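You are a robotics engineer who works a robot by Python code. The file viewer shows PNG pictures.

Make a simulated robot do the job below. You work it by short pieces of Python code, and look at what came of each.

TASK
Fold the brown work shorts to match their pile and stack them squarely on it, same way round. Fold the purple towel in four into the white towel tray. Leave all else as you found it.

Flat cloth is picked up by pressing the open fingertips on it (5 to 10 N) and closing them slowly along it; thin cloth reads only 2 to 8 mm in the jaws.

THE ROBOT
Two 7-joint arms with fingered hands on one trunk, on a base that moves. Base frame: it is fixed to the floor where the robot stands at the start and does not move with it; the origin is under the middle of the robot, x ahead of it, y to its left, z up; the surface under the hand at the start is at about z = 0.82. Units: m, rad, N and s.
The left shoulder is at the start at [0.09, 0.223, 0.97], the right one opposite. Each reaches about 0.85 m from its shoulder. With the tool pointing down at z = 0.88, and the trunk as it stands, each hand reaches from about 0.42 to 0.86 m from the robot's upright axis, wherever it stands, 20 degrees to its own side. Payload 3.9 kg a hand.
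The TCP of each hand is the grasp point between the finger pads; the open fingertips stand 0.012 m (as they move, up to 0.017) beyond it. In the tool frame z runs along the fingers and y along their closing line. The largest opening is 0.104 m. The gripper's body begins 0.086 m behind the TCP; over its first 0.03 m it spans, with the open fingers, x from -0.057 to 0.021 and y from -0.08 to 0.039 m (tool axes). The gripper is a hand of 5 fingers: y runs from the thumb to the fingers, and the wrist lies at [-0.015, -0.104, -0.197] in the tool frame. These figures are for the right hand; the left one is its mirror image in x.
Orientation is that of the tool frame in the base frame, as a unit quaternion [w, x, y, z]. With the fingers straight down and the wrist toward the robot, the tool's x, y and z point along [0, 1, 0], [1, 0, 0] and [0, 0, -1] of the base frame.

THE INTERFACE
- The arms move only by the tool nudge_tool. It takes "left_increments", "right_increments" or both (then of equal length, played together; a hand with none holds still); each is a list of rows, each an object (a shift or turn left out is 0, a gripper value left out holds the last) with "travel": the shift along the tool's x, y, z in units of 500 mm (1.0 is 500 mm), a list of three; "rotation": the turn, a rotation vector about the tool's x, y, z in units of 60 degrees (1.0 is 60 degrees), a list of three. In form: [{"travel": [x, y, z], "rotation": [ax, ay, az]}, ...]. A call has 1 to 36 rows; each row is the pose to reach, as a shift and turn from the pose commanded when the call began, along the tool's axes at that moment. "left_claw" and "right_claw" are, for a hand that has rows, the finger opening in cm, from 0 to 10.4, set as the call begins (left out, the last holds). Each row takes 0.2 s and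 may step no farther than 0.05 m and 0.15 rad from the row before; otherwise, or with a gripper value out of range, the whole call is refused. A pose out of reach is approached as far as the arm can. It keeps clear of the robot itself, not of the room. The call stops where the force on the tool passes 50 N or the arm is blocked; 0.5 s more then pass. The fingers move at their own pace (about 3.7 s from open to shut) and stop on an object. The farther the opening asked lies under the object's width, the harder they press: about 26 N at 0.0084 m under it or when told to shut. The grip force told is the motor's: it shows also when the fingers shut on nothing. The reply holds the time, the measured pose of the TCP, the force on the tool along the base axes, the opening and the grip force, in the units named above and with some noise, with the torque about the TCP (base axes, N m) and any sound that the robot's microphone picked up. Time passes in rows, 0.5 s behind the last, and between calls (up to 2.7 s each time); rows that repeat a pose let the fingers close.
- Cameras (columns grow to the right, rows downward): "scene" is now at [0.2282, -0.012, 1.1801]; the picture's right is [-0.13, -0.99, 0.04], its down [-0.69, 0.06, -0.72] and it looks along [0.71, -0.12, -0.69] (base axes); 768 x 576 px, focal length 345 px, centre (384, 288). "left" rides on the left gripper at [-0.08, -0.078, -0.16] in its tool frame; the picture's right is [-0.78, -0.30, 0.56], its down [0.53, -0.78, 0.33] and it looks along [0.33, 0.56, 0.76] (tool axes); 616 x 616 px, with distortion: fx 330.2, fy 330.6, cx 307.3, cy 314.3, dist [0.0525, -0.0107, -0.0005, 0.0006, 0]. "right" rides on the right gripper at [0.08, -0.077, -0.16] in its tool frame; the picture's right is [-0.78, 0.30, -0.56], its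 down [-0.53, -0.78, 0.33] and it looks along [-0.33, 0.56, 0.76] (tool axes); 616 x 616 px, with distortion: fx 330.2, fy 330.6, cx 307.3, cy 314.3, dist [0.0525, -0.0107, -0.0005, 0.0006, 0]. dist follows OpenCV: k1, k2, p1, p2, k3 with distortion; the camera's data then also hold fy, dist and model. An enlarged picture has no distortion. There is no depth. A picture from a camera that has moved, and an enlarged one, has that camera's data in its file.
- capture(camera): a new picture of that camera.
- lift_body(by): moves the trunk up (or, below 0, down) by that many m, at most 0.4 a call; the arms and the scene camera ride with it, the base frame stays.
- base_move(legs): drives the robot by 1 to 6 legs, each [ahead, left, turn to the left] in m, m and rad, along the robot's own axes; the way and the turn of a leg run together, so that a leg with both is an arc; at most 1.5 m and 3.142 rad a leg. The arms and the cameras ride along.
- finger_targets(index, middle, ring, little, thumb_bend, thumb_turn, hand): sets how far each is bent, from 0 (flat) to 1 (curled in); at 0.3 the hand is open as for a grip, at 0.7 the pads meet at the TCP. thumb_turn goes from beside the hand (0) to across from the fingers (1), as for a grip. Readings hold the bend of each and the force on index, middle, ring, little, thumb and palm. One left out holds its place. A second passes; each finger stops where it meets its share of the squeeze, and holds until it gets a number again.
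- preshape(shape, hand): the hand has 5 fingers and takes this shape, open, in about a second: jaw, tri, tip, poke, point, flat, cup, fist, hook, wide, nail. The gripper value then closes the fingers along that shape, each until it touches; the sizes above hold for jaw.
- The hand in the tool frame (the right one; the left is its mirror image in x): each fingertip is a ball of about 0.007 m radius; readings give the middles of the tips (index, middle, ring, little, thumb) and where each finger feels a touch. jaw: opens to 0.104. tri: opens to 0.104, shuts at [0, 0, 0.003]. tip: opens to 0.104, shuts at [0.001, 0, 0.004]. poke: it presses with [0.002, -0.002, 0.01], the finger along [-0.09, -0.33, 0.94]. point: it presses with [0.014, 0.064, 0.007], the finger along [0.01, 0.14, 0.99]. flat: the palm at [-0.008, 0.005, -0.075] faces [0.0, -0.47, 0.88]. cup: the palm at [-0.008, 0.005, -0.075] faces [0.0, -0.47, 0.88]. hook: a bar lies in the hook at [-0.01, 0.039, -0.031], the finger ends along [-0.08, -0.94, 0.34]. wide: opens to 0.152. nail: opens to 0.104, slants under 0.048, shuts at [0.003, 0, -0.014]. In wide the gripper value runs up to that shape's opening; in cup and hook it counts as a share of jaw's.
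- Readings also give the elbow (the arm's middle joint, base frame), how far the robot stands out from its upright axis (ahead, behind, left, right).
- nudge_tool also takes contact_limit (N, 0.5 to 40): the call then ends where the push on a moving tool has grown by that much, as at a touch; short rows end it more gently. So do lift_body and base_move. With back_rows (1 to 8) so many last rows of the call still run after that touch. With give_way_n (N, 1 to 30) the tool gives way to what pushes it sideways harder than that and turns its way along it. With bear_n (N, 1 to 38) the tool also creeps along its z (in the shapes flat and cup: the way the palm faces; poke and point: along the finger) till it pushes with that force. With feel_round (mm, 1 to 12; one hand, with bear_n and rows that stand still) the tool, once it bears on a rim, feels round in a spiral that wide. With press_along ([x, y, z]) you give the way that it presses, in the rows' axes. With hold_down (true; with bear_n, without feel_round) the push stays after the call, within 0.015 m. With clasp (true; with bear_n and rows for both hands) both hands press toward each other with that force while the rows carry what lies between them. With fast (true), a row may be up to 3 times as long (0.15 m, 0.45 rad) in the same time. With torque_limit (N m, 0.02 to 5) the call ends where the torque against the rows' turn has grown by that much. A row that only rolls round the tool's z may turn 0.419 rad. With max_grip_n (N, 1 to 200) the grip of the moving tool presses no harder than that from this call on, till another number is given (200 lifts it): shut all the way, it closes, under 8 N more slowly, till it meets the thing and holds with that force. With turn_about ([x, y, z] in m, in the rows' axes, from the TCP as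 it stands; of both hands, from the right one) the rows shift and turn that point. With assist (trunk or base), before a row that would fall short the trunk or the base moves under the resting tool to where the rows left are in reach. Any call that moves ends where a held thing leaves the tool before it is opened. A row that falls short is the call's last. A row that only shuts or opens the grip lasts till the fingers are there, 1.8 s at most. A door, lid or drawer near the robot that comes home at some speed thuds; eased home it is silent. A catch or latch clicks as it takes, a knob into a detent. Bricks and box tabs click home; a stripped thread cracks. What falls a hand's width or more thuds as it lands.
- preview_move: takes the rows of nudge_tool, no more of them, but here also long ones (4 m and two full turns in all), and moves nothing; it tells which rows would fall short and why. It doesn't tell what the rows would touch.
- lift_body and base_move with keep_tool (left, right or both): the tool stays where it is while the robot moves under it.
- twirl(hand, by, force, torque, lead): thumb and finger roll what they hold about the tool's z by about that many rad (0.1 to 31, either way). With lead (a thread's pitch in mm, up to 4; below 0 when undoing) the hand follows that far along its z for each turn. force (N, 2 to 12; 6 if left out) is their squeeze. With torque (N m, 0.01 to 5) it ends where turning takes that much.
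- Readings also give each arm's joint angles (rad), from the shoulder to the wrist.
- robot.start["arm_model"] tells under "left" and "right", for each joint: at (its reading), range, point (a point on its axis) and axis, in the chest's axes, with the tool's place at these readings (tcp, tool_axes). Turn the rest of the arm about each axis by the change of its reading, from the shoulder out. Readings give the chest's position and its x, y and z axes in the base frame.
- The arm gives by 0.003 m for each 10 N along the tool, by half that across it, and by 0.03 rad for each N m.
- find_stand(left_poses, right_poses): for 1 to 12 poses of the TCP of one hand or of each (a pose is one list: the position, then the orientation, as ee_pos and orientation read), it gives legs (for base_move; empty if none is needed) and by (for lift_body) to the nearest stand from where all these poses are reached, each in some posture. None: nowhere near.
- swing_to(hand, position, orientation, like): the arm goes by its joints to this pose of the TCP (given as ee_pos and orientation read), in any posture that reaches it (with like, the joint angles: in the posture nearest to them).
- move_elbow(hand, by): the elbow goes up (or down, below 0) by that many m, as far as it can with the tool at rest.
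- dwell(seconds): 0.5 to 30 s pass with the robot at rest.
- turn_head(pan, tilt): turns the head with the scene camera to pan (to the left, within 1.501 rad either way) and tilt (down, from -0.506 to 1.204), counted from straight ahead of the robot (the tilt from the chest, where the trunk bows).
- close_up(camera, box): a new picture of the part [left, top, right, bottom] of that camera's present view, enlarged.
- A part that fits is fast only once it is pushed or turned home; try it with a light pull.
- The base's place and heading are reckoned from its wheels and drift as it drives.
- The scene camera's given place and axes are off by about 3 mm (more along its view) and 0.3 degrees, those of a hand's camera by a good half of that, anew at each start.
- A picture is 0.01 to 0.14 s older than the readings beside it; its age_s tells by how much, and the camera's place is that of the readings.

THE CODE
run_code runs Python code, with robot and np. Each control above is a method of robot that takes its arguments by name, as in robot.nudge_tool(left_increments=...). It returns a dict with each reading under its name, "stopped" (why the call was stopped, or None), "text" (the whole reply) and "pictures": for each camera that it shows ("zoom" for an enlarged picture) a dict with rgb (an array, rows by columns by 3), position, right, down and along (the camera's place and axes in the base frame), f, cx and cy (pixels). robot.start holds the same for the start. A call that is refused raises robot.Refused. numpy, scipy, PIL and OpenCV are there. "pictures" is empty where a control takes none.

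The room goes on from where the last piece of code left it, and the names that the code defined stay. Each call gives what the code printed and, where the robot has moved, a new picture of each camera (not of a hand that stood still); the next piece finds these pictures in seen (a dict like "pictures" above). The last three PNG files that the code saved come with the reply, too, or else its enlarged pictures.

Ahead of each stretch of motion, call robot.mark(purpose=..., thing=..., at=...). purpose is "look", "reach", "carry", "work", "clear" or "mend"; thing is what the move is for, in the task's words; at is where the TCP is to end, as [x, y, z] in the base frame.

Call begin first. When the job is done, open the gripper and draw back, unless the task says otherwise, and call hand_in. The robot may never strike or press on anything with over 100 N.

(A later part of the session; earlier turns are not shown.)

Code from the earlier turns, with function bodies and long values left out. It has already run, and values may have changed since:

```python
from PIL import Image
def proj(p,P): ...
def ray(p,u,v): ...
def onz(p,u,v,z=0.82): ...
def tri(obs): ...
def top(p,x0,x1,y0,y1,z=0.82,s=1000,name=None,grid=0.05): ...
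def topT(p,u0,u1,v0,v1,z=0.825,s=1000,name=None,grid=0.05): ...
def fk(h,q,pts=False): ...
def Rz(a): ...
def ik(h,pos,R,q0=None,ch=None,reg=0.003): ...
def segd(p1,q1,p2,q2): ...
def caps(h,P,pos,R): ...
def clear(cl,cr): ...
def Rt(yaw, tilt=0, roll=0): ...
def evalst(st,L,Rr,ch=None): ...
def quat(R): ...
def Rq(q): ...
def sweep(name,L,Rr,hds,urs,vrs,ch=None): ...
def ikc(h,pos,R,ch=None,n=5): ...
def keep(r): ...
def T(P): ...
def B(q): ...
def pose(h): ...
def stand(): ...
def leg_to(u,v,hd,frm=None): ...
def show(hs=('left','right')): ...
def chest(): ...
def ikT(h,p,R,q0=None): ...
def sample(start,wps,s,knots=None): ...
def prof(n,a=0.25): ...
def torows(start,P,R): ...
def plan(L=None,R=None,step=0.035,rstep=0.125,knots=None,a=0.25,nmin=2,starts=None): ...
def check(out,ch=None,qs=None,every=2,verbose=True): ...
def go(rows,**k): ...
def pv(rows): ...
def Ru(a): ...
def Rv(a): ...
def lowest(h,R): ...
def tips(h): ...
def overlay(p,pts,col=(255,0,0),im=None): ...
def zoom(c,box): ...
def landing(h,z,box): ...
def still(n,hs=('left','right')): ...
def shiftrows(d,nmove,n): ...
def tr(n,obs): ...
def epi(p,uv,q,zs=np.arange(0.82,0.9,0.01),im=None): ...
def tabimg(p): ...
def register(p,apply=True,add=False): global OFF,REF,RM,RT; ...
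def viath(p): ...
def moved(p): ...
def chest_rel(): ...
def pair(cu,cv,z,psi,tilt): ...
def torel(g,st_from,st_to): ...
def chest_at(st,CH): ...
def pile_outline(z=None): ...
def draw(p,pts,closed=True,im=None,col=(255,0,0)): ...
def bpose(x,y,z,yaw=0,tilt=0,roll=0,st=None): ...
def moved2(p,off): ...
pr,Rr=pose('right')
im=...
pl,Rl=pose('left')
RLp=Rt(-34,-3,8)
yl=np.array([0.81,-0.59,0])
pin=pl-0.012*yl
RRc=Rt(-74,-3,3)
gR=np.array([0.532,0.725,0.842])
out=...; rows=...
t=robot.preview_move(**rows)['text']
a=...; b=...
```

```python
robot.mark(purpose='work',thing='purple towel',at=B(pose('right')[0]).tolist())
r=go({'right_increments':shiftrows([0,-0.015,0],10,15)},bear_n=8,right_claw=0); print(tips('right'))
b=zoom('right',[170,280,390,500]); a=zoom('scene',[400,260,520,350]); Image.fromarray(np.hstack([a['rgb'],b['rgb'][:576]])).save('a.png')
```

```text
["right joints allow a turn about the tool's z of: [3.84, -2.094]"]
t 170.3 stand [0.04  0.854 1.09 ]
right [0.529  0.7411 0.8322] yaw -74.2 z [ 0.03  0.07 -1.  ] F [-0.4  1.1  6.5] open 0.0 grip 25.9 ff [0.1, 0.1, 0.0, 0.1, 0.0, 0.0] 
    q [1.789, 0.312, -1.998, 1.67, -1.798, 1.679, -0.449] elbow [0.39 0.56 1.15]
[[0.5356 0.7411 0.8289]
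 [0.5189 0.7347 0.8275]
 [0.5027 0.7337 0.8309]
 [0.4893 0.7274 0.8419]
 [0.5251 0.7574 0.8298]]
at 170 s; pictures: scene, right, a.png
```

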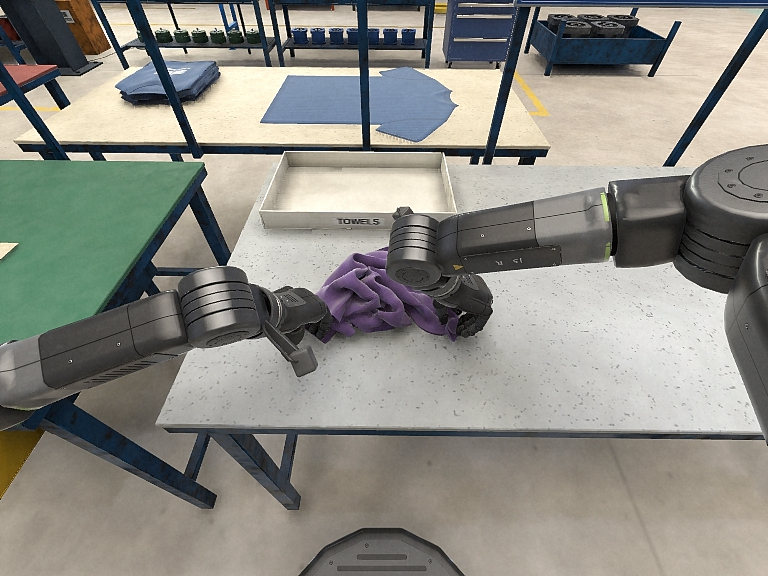

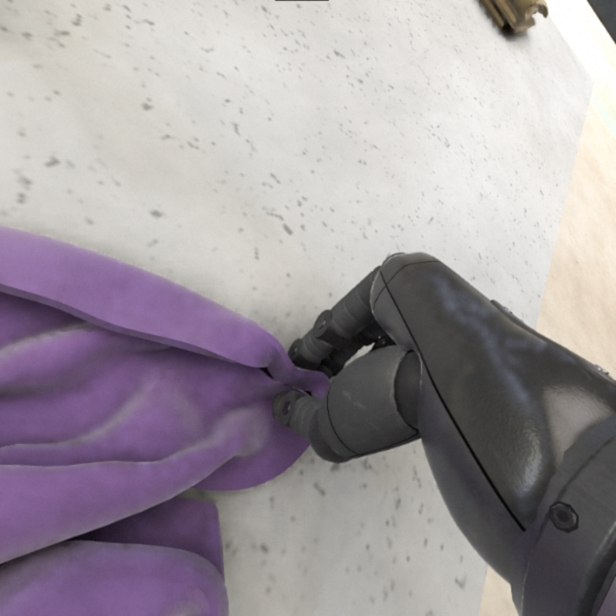

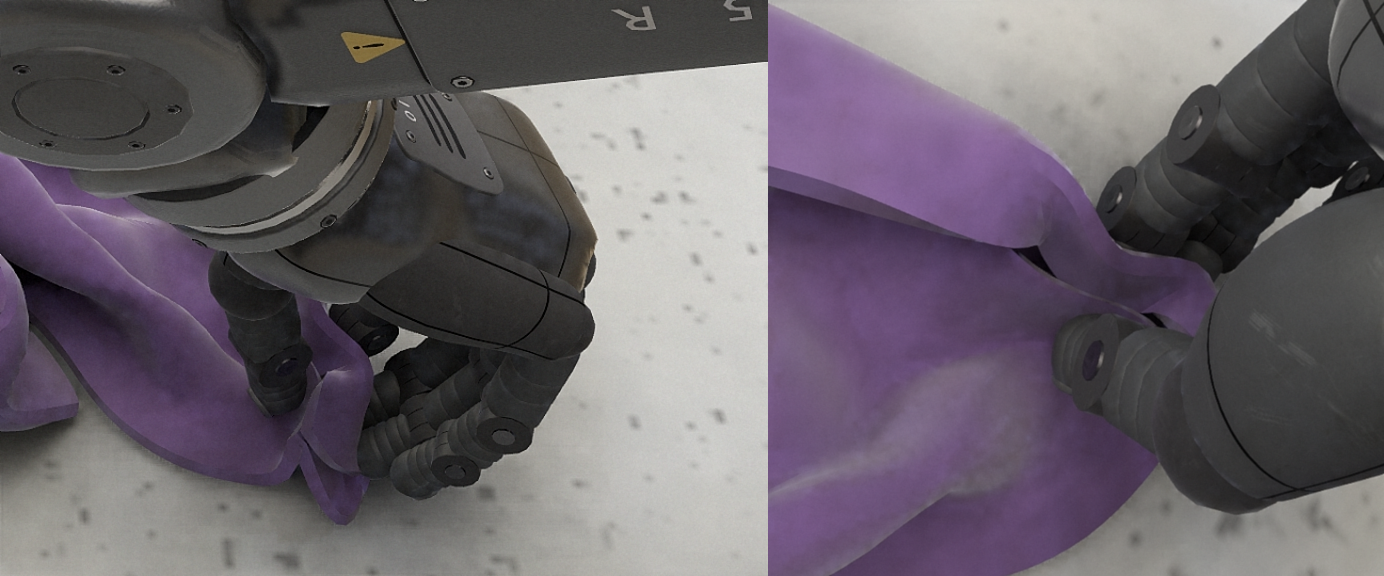

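```python
pr,Rr=pose('right'); tgt=np.array([0.52,0.60,1.12])
robot.mark(purpose='work',thing='purple towel',at=B(tgt).tolist())
rows,out=plan(R=[(pr+[0,-0.02,0.1],Rt(-74)),(tgt,Rt(-70))],knots=[0,0.35,1],step=0.025); check(out)
t=robot.preview_move(**rows)['text']; print(t[:150])
if 'would fall short' not in t:
    r=go(rows); show(['left']); a=zoom('scene',[260,170,560,395]); b=robot.capture(camera='left')['pictures']['left']; Image.fromarray(np.hstack([a['rgb'],b['rgb'][:576]])).save('a.png')
```

```text
rows 20 short {'left': np.float64(0.0), 'right': np.float64(0.0)} clear 0.088 elbow z 0.99 {'left': array([ 1.08,  0.82, -1.18,  2.18,  0.77, -1.32,  0.61]), 'right': array([ 2.38,  0.66, -1.92,  1.69, -1.57,  1.98, -1.08])}
every row is in reach
right fingertips at the last pose, as now bent (base frame): [[0.687, 0.432, 1.112], [0.67, 0.431, 1.112], [0.654, 0.433, 1.116]
["right joints allow a turn about the tool's z of: [1.047, -1.745]"]
t 175.3 stand [0.04  0.854 1.09 ]
right [0.5192 0.6    1.1155] yaw -70.2 z [-0. -0. -1.] F [ 0.2  0.5 -0.7] open 0.0 grip 26.1 ff [0.0, 0.1, 0.0, 0.0, 0.0, 0.1] 
    q [2.512, 0.607, -2.112, 1.712, -1.464, 1.852, -1.068] elbow [0.27 0.46 1.32]
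t 175.3 stand [0.04  0.854 1.09 ]
left [0.4694 0.9915 0.8353] yaw -33.8 z [ 0.04  0.14 -0.99] F [-0.4  1.   6.4] open 0.043 grip 0.1 ff [0.0, 0.0, 0.1, 0.0, 0.0, 0.1] 
    q [1.079, 0.822, -1.178, 2.185, 0.763, -1.328, 0.614] elbow [0.27 1.31 0.99]
at 175 s; pictures: scene, right, a.png
```

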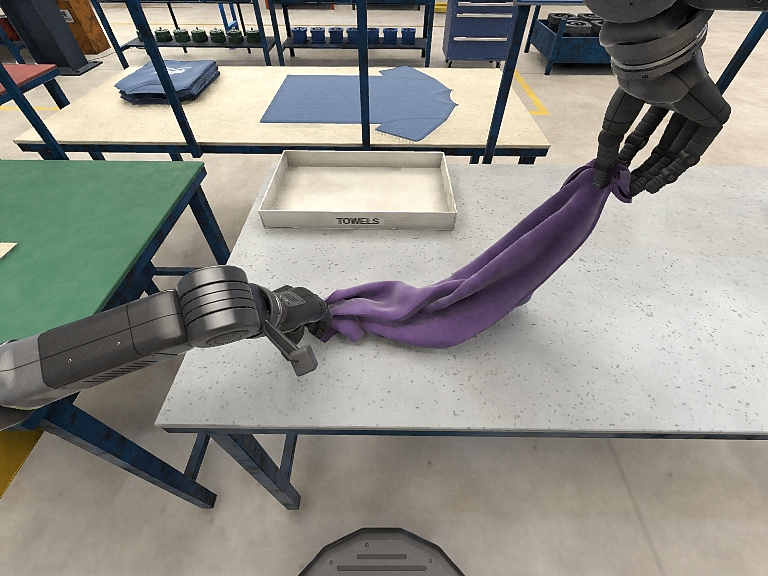

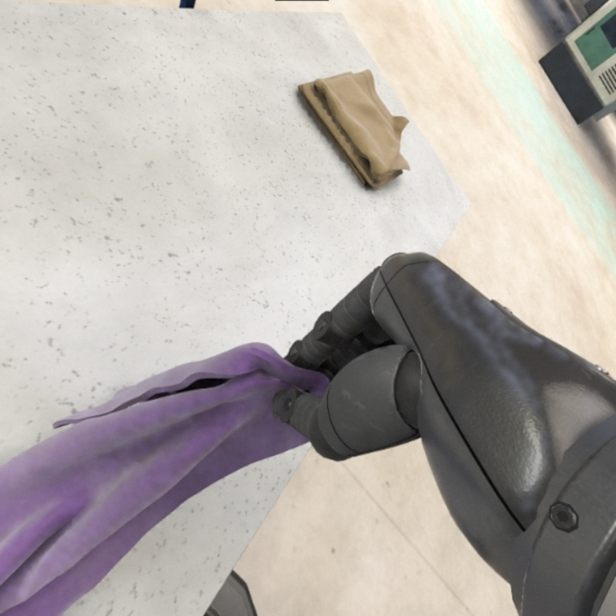

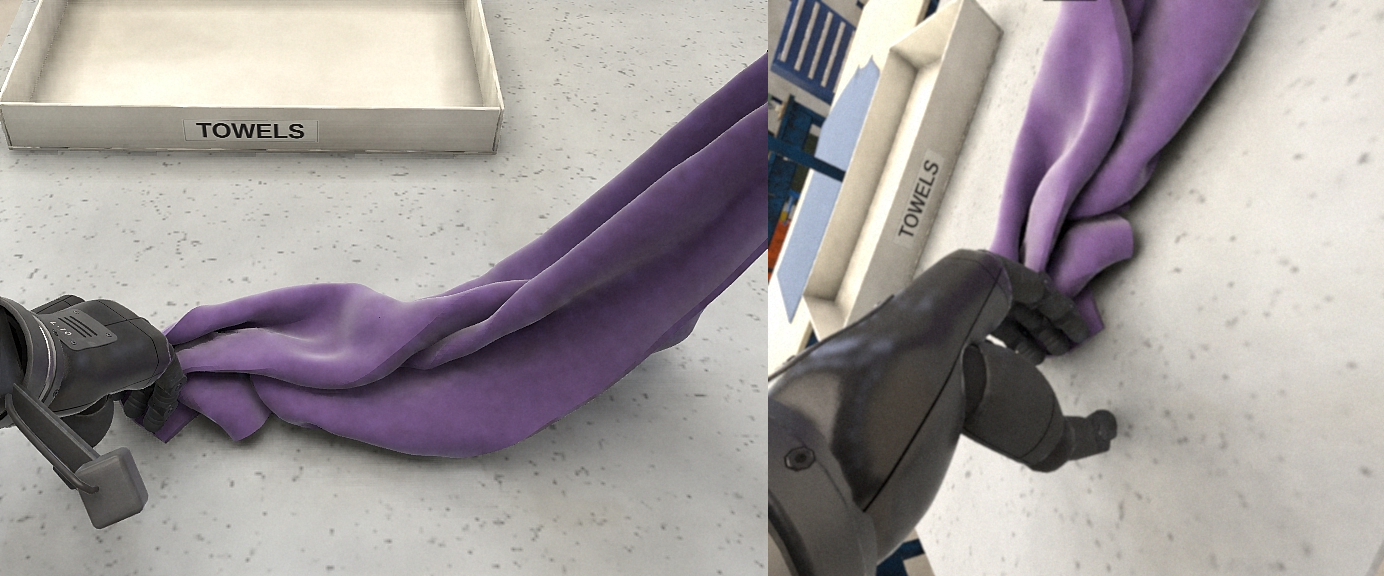

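```python
tgt=np.array([0.53,0.475,1.09])
rows,out=plan(R=[(tgt,Rt(-70))],step=0.018); r=go(rows); show(['left']); a=zoom('scene',[260,230,460,380]); b=zoom('left',[200,140,440,380]); Image.fromarray(np.hstack([a['rgb'],b['rgb'][:576]])).save('a.png')
```

```text
["right joints allow a turn about the tool's z of: [1.047, -1.396]"]
t 179.4 stand [0.04  0.854 1.09 ]
right [0.5296 0.4745 1.0897] yaw -69.8 z [ 0.01  0.   -1.  ] F [ 0.1  0.8 -0.7] open 0.0 grip 26.0 ff [0.0, 0.1, 0.0, 0.0, 0.1, 0.0] 
    q [2.534, 0.888, -2.227, 1.723, -1.684, 1.765, -1.311] elbow [0.23 0.39 1.28]
t 179.4 stand [0.04  0.854 1.09 ]
left [0.4695 0.9911 0.8357] yaw -33.8 z [ 0.04  0.14 -0.99] F [-0.2  1.9  6.6] open 0.0424 grip 0.0 ff [0.0, 0.0, 0.0, 0.0, 0.0, 0.0] 
    q [1.077, 0.822, -1.178, 2.183, 0.763, -1.328, 0.614] elbow [0.27 1.31 0.99]
at 179 s; pictures: scene, right, a.png
```

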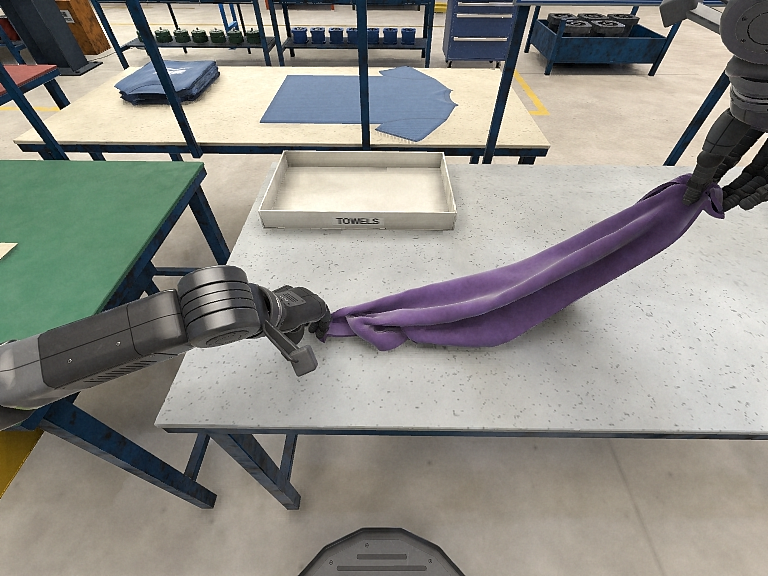

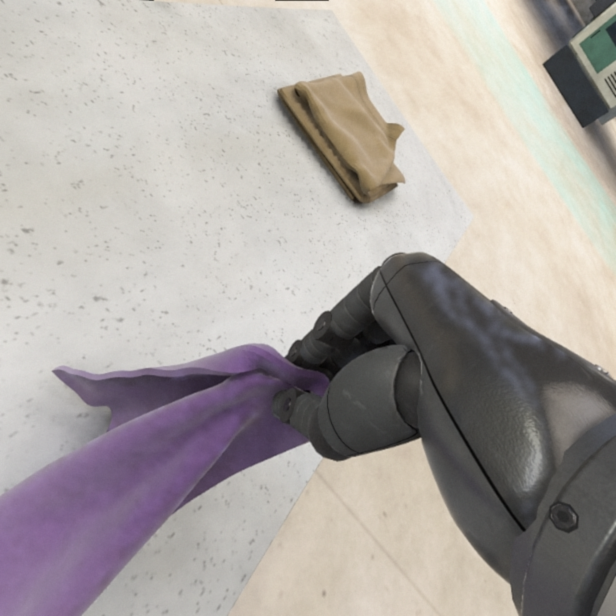

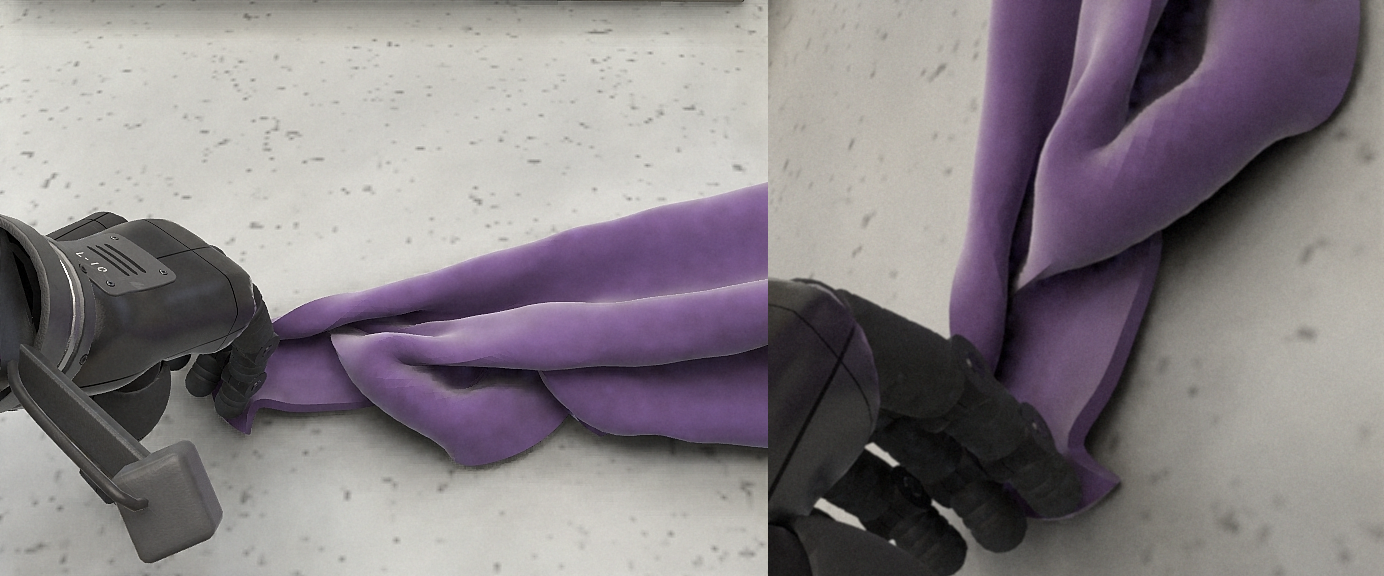

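```python
im=np.hstack([topT(a,0.44,0.62,0.8,1.04,z=0.828,s=3000,grid=0.02),topT(b,0.44,0.62,0.8,1.04,z=0.828,s=3000,grid=0.02)]); Image.fromarray(im).save('a.png')
tr('tip',[(a,249,434),(b,352,484)]); tr('loop tip',[(a,333,337),(b,247,290)])
c=zoom('scene',[480,150,768,366]); Image.fromarray(c['rgb']).save('b.png')
for z in (0.83,0.85,0.88,0.92,0.96): print(T(onz(seen['right'],53,371,z)),proj(seen['scene'],onz(seen['right'],53,371,z)))
```

```text
tip [0.4665 0.961  0.8386] [array([0.4, 0.3]), array([-0.9,  0.2])]
loop tip [0.5147 0.9289 0.8453] [array([-0.6, -0.7]), array([ 1.5, -0.7])]
[0.6539 0.5284 0.83  ] [551.0941 269.598 ]
[0.6503 0.5306 0.85  ] [554.1774 263.7467]
[0.6448 0.534  0.88  ] [559.1082 254.3889]
[0.6374 0.5384 0.92  ] [566.3259 240.6912]
[0.6301 0.5429 0.96  ] [574.3982 225.3715]
at 181 s; pictures: a.png, b.png
```

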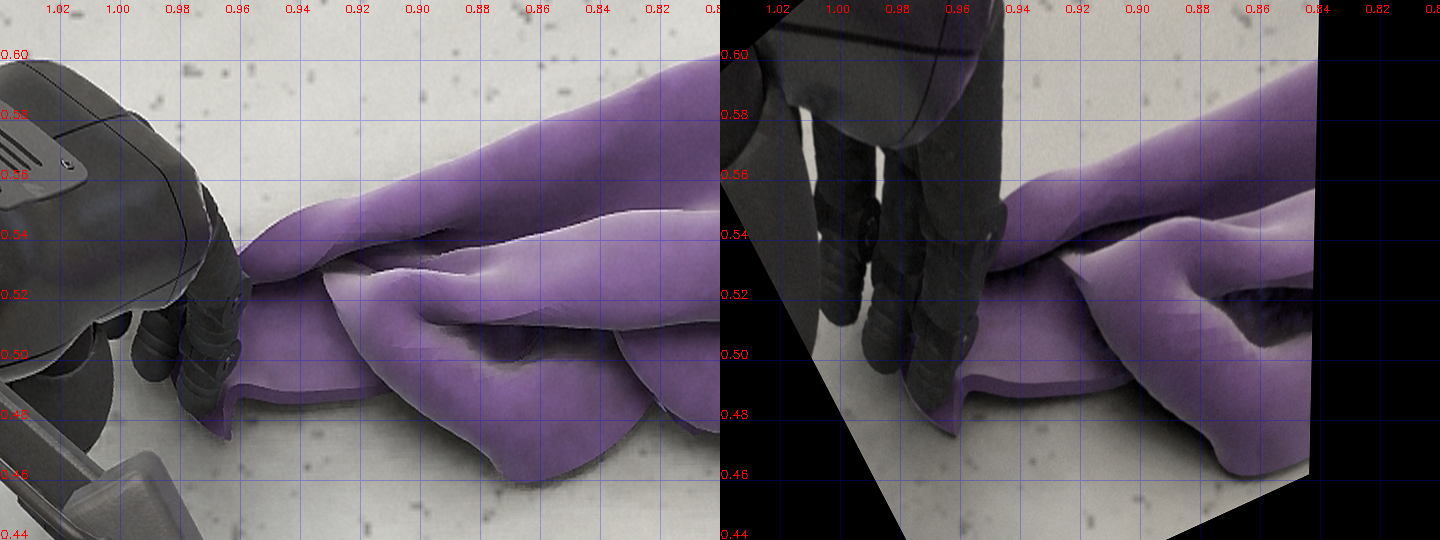

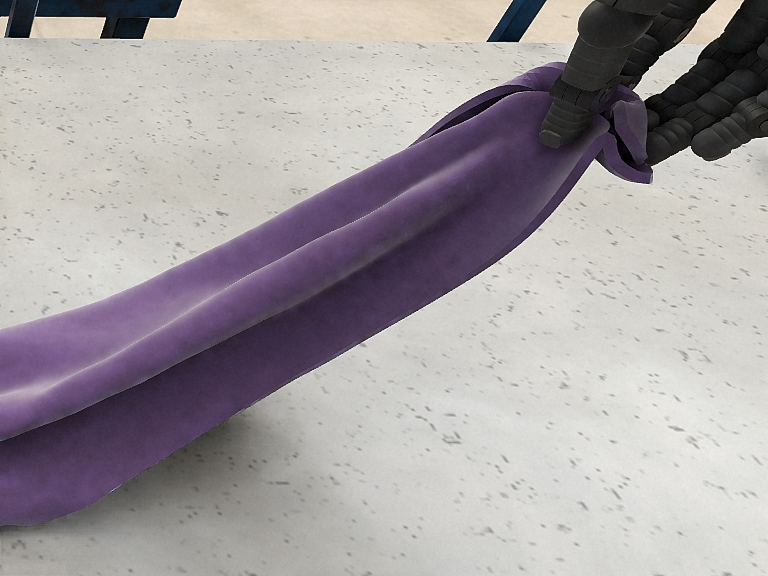

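```python
a1=zoom('scene',[320,275,450,372]); a2=zoom('scene',[420,250,580,370]); b1=zoom('left',[220,0,500,280]); b2=zoom('right',[0,320,296,616])
Image.fromarray(np.hstack([a1['rgb'],a2['rgb']])).save('a.png'); Image.fromarray(np.hstack([b1['rgb'],b2['rgb']])).save('b.png')
r=keep(robot.dwell(seconds=0.5)); show()
```

```text
t 181.3 stand [0.04  0.854 1.09 ]
left [0.4695 0.9912 0.8353] yaw -33.7 z [ 0.04  0.14 -0.99] F [0.1 1.1 5.5] open 0.0433 grip 0.0 ff [0.0, 0.0, 0.0, 0.0, 0.0, 0.1] 
    q [1.077, 0.822, -1.178, 2.183, 0.763, -1.328, 0.614] elbow [0.27 1.31 0.99]
right [0.5297 0.4747 1.0898] yaw -69.8 z [ 0.01  0.   -1.  ] F [ 0.2  0.7 -0.7] open 0.0 grip 26.0 ff [0.0, 0.0, 0.0, 0.0, 0.1, 0.0] 
    q [2.534, 0.888, -2.227, 1.723, -1.684, 1.765, -1.311] elbow [0.23 0.39 1.28]
at 181 s; pictures: scene, a.png, b.png
```

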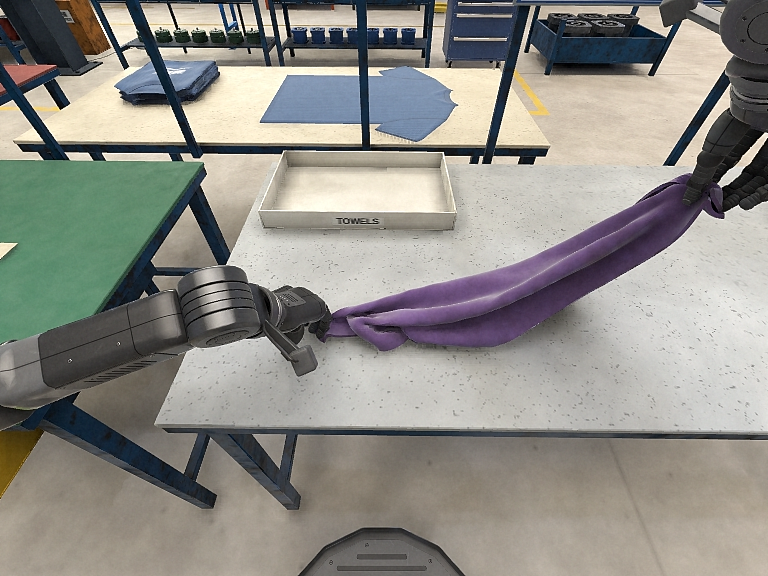

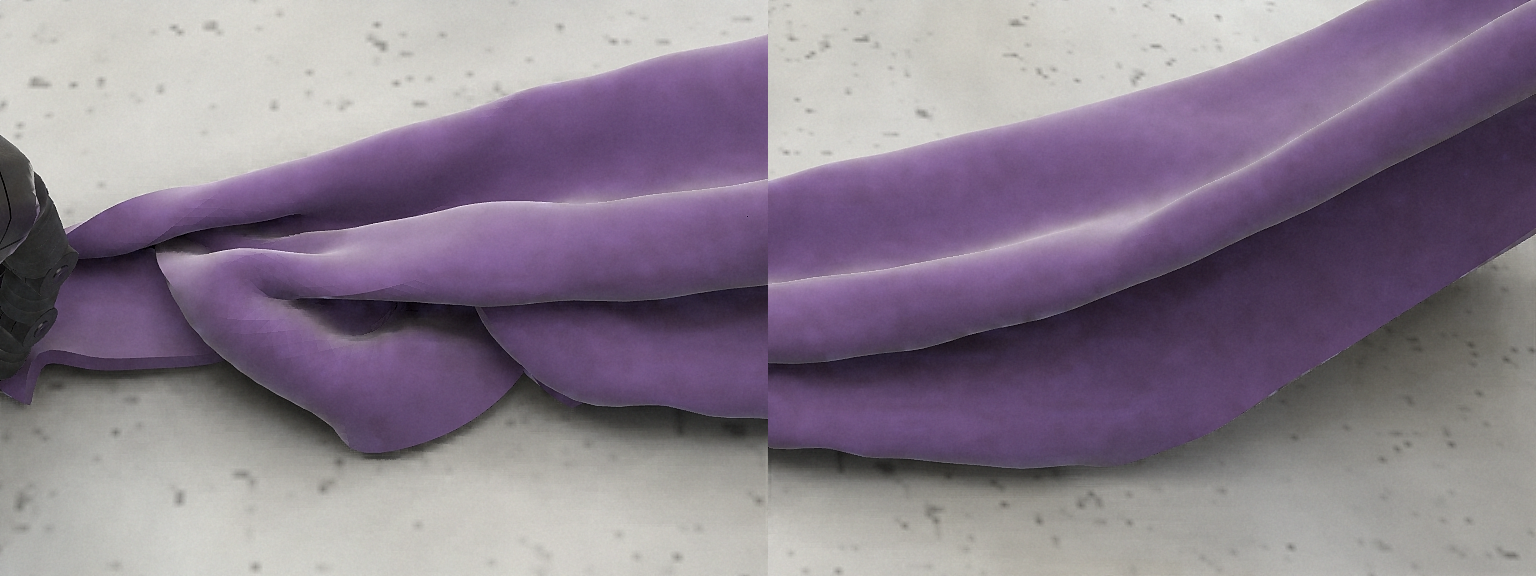

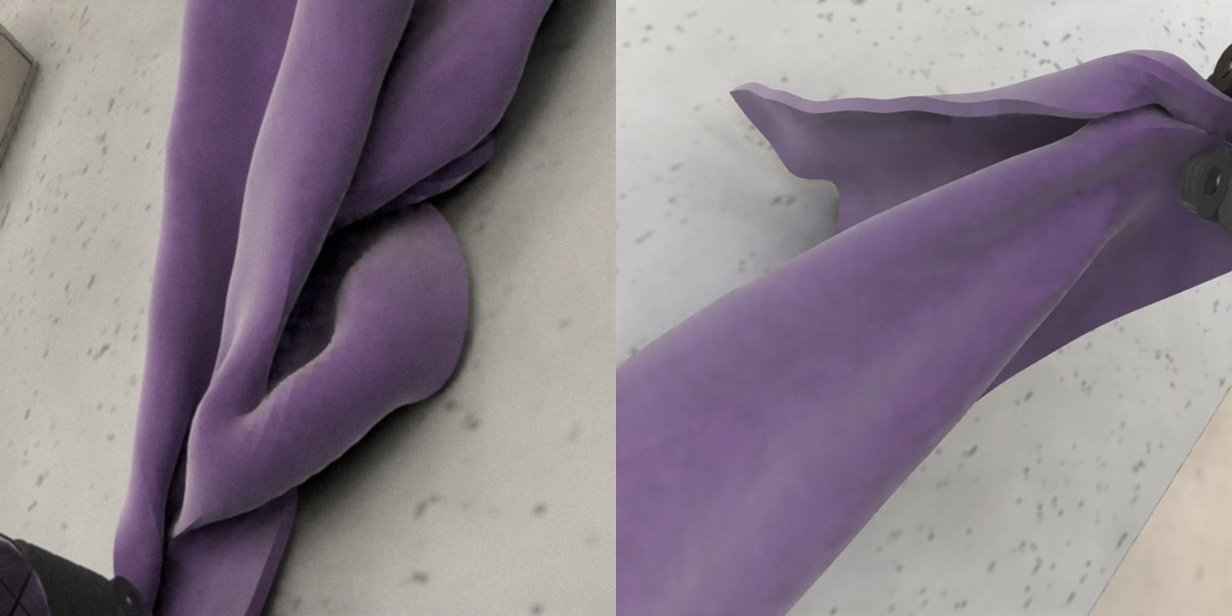

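```python
pl,Rl=pose('left'); tgt=np.array([0.455,0.325,0.885])
robot.mark(purpose='work',thing='purple towel',at=B(tgt).tolist())
rows,out=plan(L=[(pl+[0,0.005,0.05],Rl),(np.array([0.53,1.06,0.99]),Rt(-5))],R=[([0.505,0.43,1.04],Rt(-63)),(tgt,Rt(-48))],knots=[0,0.3,1],step=0.022); check(out)
t=robot.preview_move(**rows)['text']; print(t[:150])
if 'would fall short' not in t:
    r=go(rows); topT(robot.capture(camera='scene')['pictures']['scene'],0.33,0.9,0.1,1.1,z=0.828,s=1300,name='a.png')
```

```text
rows 18 short {'left': np.float64(0.0), 'right': np.float64(0.0)} clear 0.316 elbow z 0.99 {'left': array([ 1.35,  0.85, -0.94,  2.03,  1.02, -1.62,  0.87]), 'right': array([ 2.48,  1.65, -2.46,  1.96, -2.27,  1.32, -1.85])}
every row is in reach
left fingertips at the last pose, as now bent (base frame): [[0.851, 0.855, 0.983], [0.857, 0.871, 0.982], [0.864, 0.886, 0.986]
["left joints allow a turn about the tool's z of: [3.491, -2.443]", "right joints allow a turn about the tool's z of: [5.236, -0.698]"]
t 186.2 stand [0.04  0.854 1.09 ]
left [0.5296 1.0607 0.9863] yaw -5.3 z [-0.    0.01 -1.  ] F [-0.5 -0.1 -0.2] open 0.0424 grip 0.1 ff [0.0, 0.0, 0.1, 0.0, 0.0, 0.0] 
    q [1.347, 0.853, -0.942, 2.037, 1.023, -1.623, 0.869] elbow [0.28 1.32 1.06]
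right [0.4548 0.3259 0.8858] yaw -48.3 z [ 0.  0. -1.] F [0.2 0.3 0.2] open 0.0 grip 25.8 ff [0.0, 0.0, 0.1, 0.1, 0.1, 0.0] 
    q [2.248, 1.639, -2.232, 1.969, -2.253, 1.307, -1.834] elbow [0.08 0.31 1.1 ]
at 186 s; pictures: scene, right, left, a.png
```

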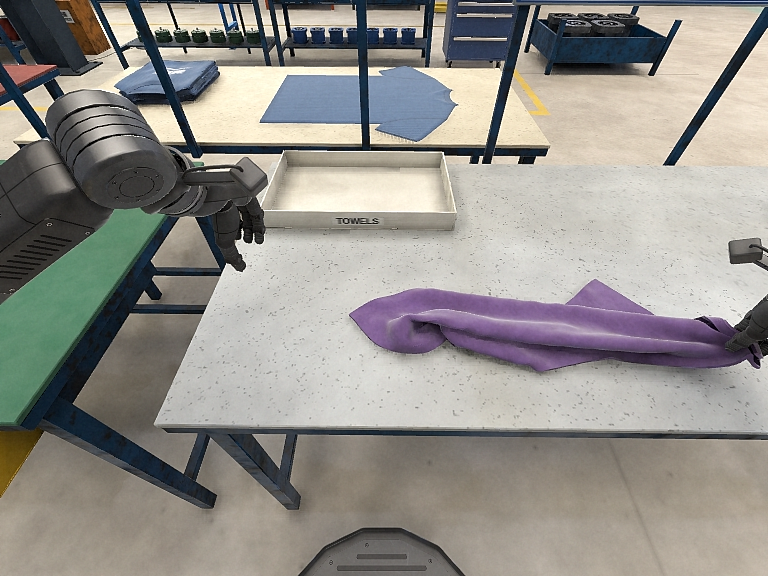

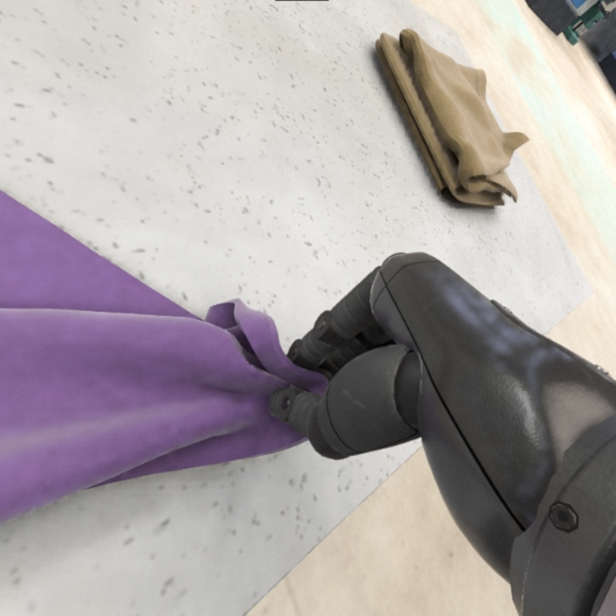

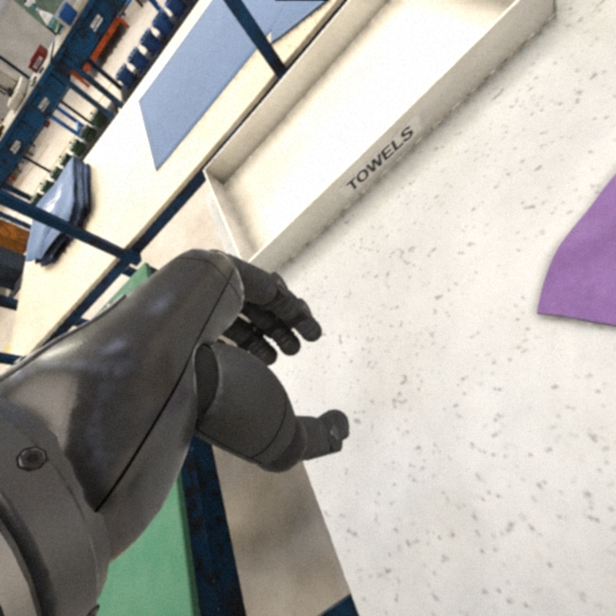

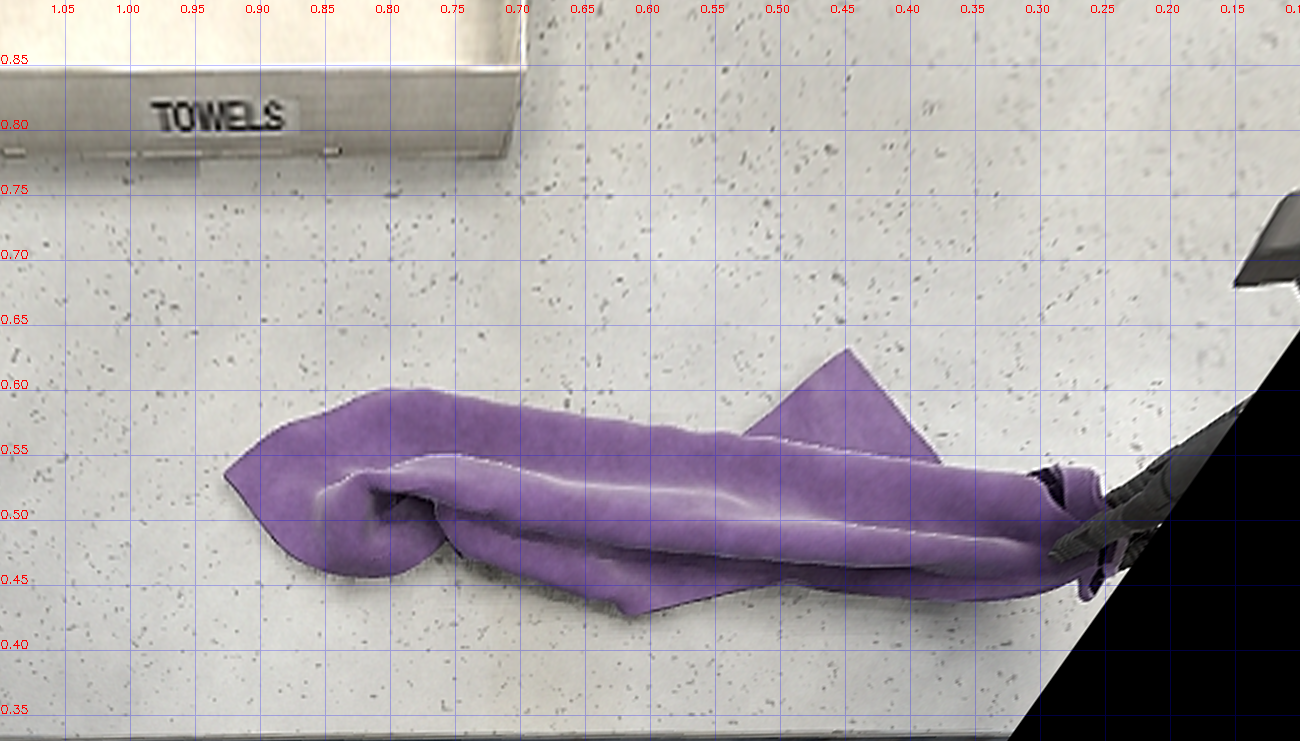

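```python
robot.mark(purpose='reach',thing='purple towel',at=B([0.597,0.452,0.84]).tolist())
r=keep(robot.base_move(legs=[leg_to(0.04,0.42,0)],keep_tool='right')); print(r['text'][:200])
S11=robot.capture(camera='scene')['pictures']['scene']; register(S11,add=True); show()
Image.fromarray(np.hstack([topT(S11,0.4,0.72,0.25,0.62,z=0.825,s=2000,grid=0.02),topT(robot.capture(camera='left')['pictures']['left'],0.4,0.72,0.25,0.62,z=0.825,s=2000,grid=0.02)])).save('a.png')
```

```text
t: 195.5
left_ee_pos: [0.6984, 0.4515, 0.9853]
left_orientation: [-0.003, 0.832, 0.554, 0.0]
left_force: [-0.5, 0.0, -0.1]
left_wrist_torque: [-0.02, -0.07, 0.02]
left_opening: 0.0424
left_gripper_for
register: du,dv (mm) [0.9 6.9] deg -0.29 score 0.35 n 40000
t 195.5 stand [0.033 0.426 0.46 ]
left [0.5326 0.6285 0.9853] yaw -5.8 z [-0.  0. -1.] F [-0.5 -0.1 -0.1] open 0.0424 grip 0.0 ff [0.0, 0.0, 0.0, 0.0, 0.0, 0.0] 
    q [1.349, 0.853, -0.941, 2.039, 1.023, -1.625, 0.871] elbow [0.29 0.89 1.06]
right [0.4563 0.3361 0.8864] yaw -47.6 z [-0.01 -0.   -1.  ] F [-0.2  0.3 -0.2] open 0.0 grip 25.4 ff [0.1, 0.0, 0.0, 0.0, 0.0, 0.1] 
    q [1.878, 0.347, -1.894, 2.054, -1.869, 1.785, -0.621] elbow [0.38 0.11 1.18]
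at 196 s; pictures: scene, left, a.png
```

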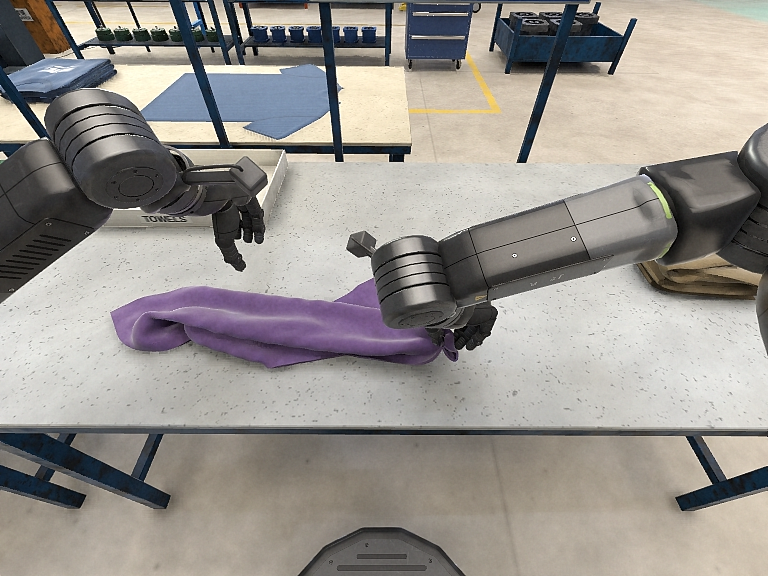

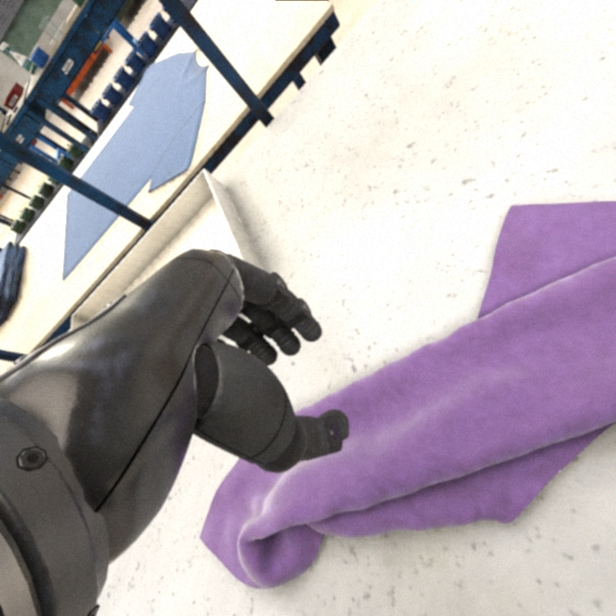

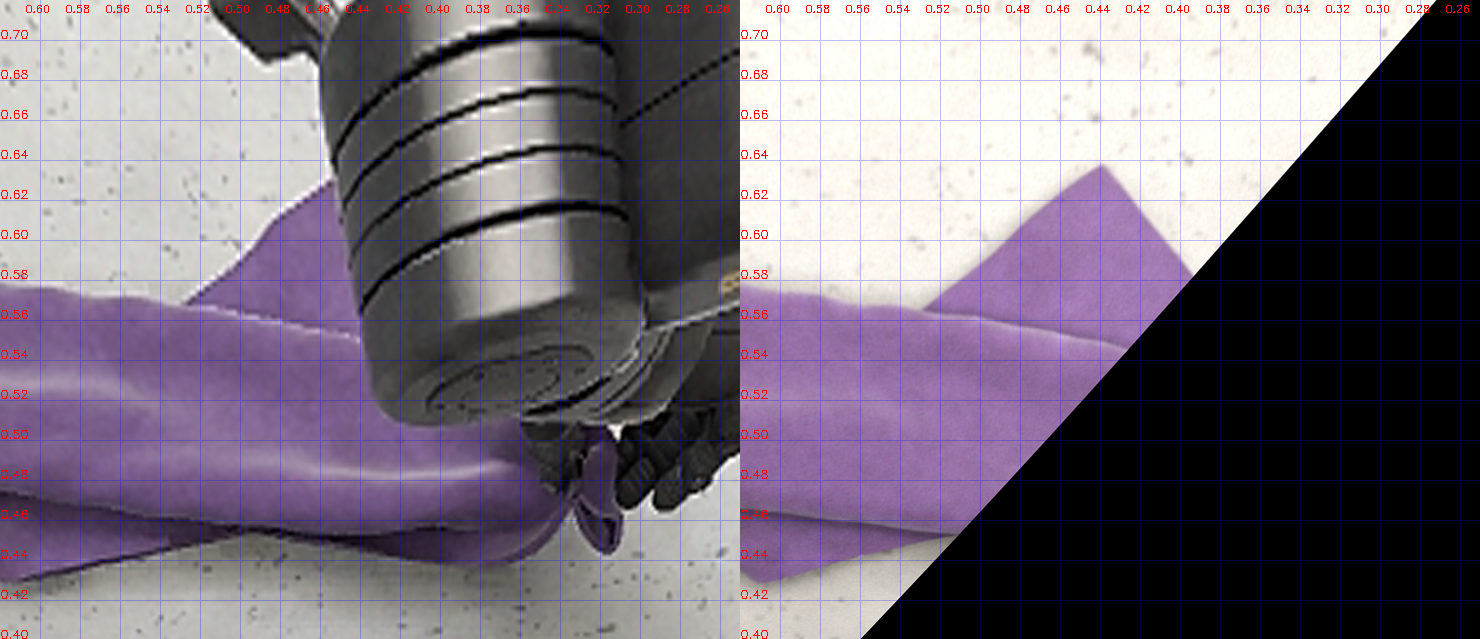

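```python
pr,Rr=pose('right'); RLc=Rt(-49,-3,-3); gL=np.array([0.5955,0.448,0.844])
rows,out=plan(L=[(np.array([0.585,0.50,0.94]),Rt(-35)),(gL+[0,0,0.03],RLc),(gL,RLc)],R=[(pr+[0,-0.004,0.015],Rt(-15)),(pr+[0,-0.005,0.02],Rt(-5)),(pr+[0,-0.005,0.02],Rt(-5))],knots=[0,0.5,0.8,1]); check(out)
t=robot.preview_move(**rows)['text']; print(t[:150])
if 'would fall short' not in t:
    r=go(rows,left_claw=6.2)
    a,pa=landing('left',0.823,[220,270,440,490]); Image.fromarray(a).save('a.png'); print(tips('left'))
```

```text
rows 13 short {'left': np.float64(0.0), 'right': np.float64(0.0)} clear 0.017 elbow z 0.99 {'left': array([ 1.22,  0.38, -1.11,  1.44,  1.14, -1.18,  0.07]), 'right': array([ 1.98,  0.6 , -1.95,  2.27, -2.14,  1.4 , -1.27])}
every row is in reach
left fingertips at the last pose, as now bent (base frame): [[0.712, 0.23, 0.839], [0.727, 0.238, 0.838], [0.743, 0.244, 0.842],
["left joints allow a turn about the tool's z of: [1.222, -2.618]", "right joints allow a turn about the tool's z of: [4.887, -1.047]"]
t 199.2 stand [0.033 0.426 0.46 ]
left [0.5953 0.4464 0.8447] yaw -48.8 z [-0.08  0.01 -1.  ] F [-0.5 -0.1 -0.5] open 0.0625 grip 0.1 ff [0.0, 0.1, 0.0, 0.0, 0.1, 0.1] 
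    q [1.234, 0.386, -1.122, 1.452, 1.136, -1.187, 0.089] elbow [0.36 0.76 0.99]
right [0.4561 0.329  0.9061] yaw -4.9 z [ 0.  0. -1.] F [ 0.2  0.7 -0.3] open 0.0 grip 26.0 ff [0.1, 0.0, 0.0, 0.1, 0.0, 0.1] 
    q [2.005, 0.604, -1.972, 2.286, -2.136, 1.384, -1.26] elbow [0.34 0.04 1.2 ]
[[0.6157 0.4128 0.8391]
 [0.6287 0.426  0.8377]
 [0.6407 0.4362 0.8415]
 [0.6553 0.4433 0.8518]
 [0.5699 0.4758 0.8443]]
at 199 s; pictures: scene, right, left, a.png
```

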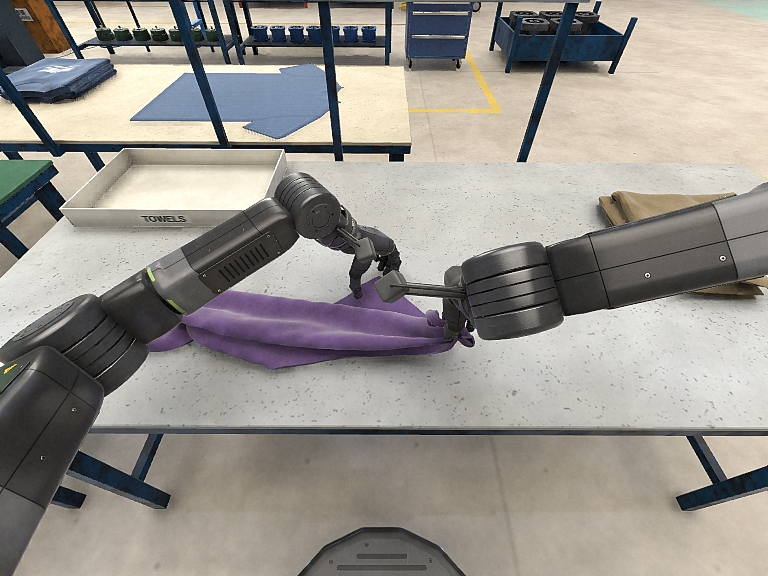

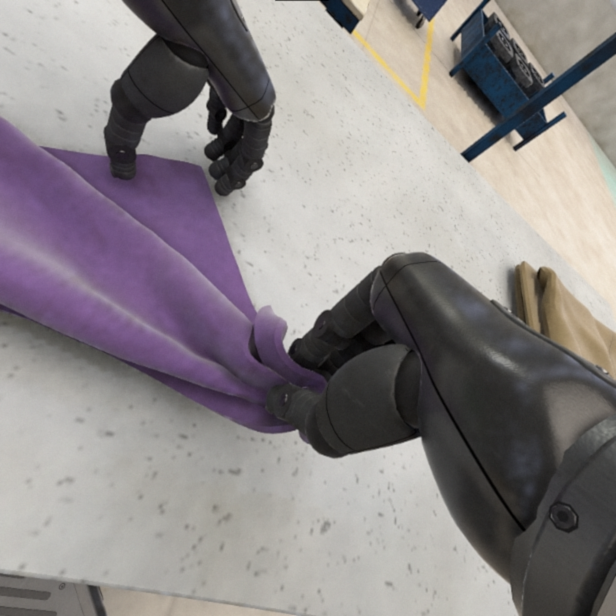

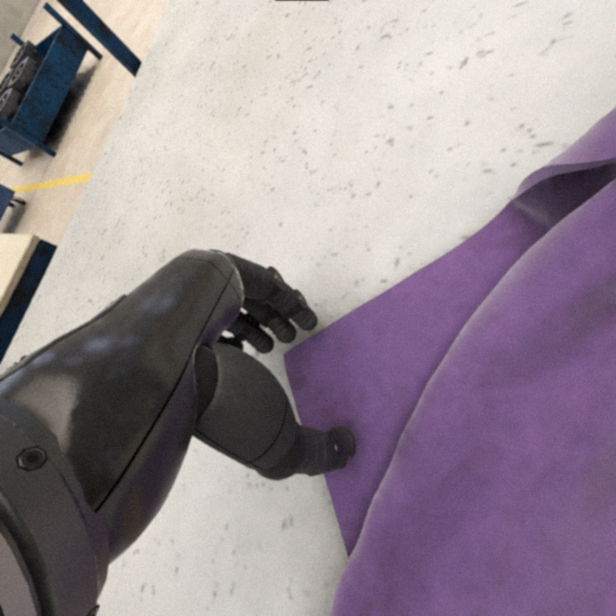

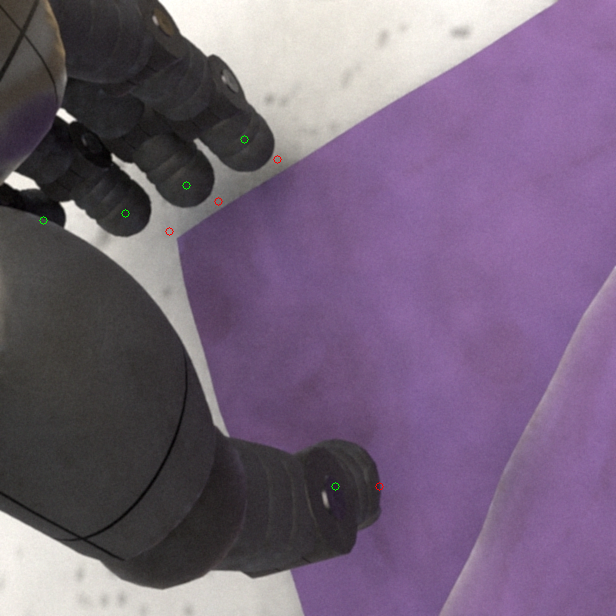

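```python
robot.mark(purpose='work',thing='purple towel',at=B([0.59,0.455,0.833]).tolist())
rows,out=plan(L=[(np.array([0.5945,0.448,0.838]),Rt(-49,0.5,-3))],nmin=2); r=go(rows)
r=go(still(5,['left']),bear_n=8); print(tips('left'))
r=go({'left_increments':shiftrows([0,-0.012,0],10,15)},bear_n=8,left_claw=0); print(tips('left'))
a=zoom('left',[220,270,440,490]); b=zoom('right',[80,60,300,280]); Image.fromarray(np.hstack([a['rgb'],b['rgb']])).save('a.png')
```

```text
["left joints allow a turn about the tool's z of: [1.396, -2.793]"]
t 199.9 stand [0.033 0.426 0.46 ]
left [0.5938 0.448  0.8378] yaw -49.2 z [-0.03 -0.04 -1.  ] F [-0.5 -0.3 -0.2] open 0.0625 grip 0.0 ff [0.0, 0.0, 0.1, 0.0, 0.1, 0.1] 
    q [1.187, 0.424, -1.108, 1.501, 1.115, -1.114, 0.077] elbow [0.35 0.77 0.98]
["left joints allow a turn about the tool's z of: [1.396, -2.793]"]
t 201.1 stand [0.033 0.426 0.46 ]
left [0.5947 0.4476 0.8335] yaw -49.1 z [-0.03 -0.04 -1.  ] F [-1.1 -0.3  8.6] open 0.0616 grip 0.2 ff [0.0, 0.0, 0.1, 0.1, 0.0, 0.0] 
    q [1.18, 0.421, -1.108, 1.489, 1.115, -1.103, 0.068] elbow [0.35 0.77 0.98]
[[0.6151 0.4137 0.8304]
 [0.6282 0.4266 0.829 ]
 [0.6402 0.437  0.8328]
 [0.6544 0.4445 0.8433]
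 [0.5686 0.4785 0.8303]]
["left joints allow a turn about the tool's z of: [1.571, -2.793]"]
t 204.7 stand [0.033 0.426 0.46 ]
left [0.5863 0.457  0.8337] yaw -49.2 z [-0.03 -0.04 -1.  ] F [-2.1  0.2  6.2] open 0.0 grip 26.5 ff [0.0, 0.1, 0.0, 0.1, 0.0, 0.1] 
    q [1.164, 0.457, -1.101, 1.539, 1.114, -1.107, 0.08] elbow [0.34 0.78 0.98]
[[0.5828 0.4521 0.8305]
 [0.5963 0.4637 0.828 ]
 [0.6064 0.4756 0.831 ]
 [0.6204 0.4843 0.8433]
 [0.5774 0.4682 0.8306]]
at 205 s; pictures: scene, left, a.png
```

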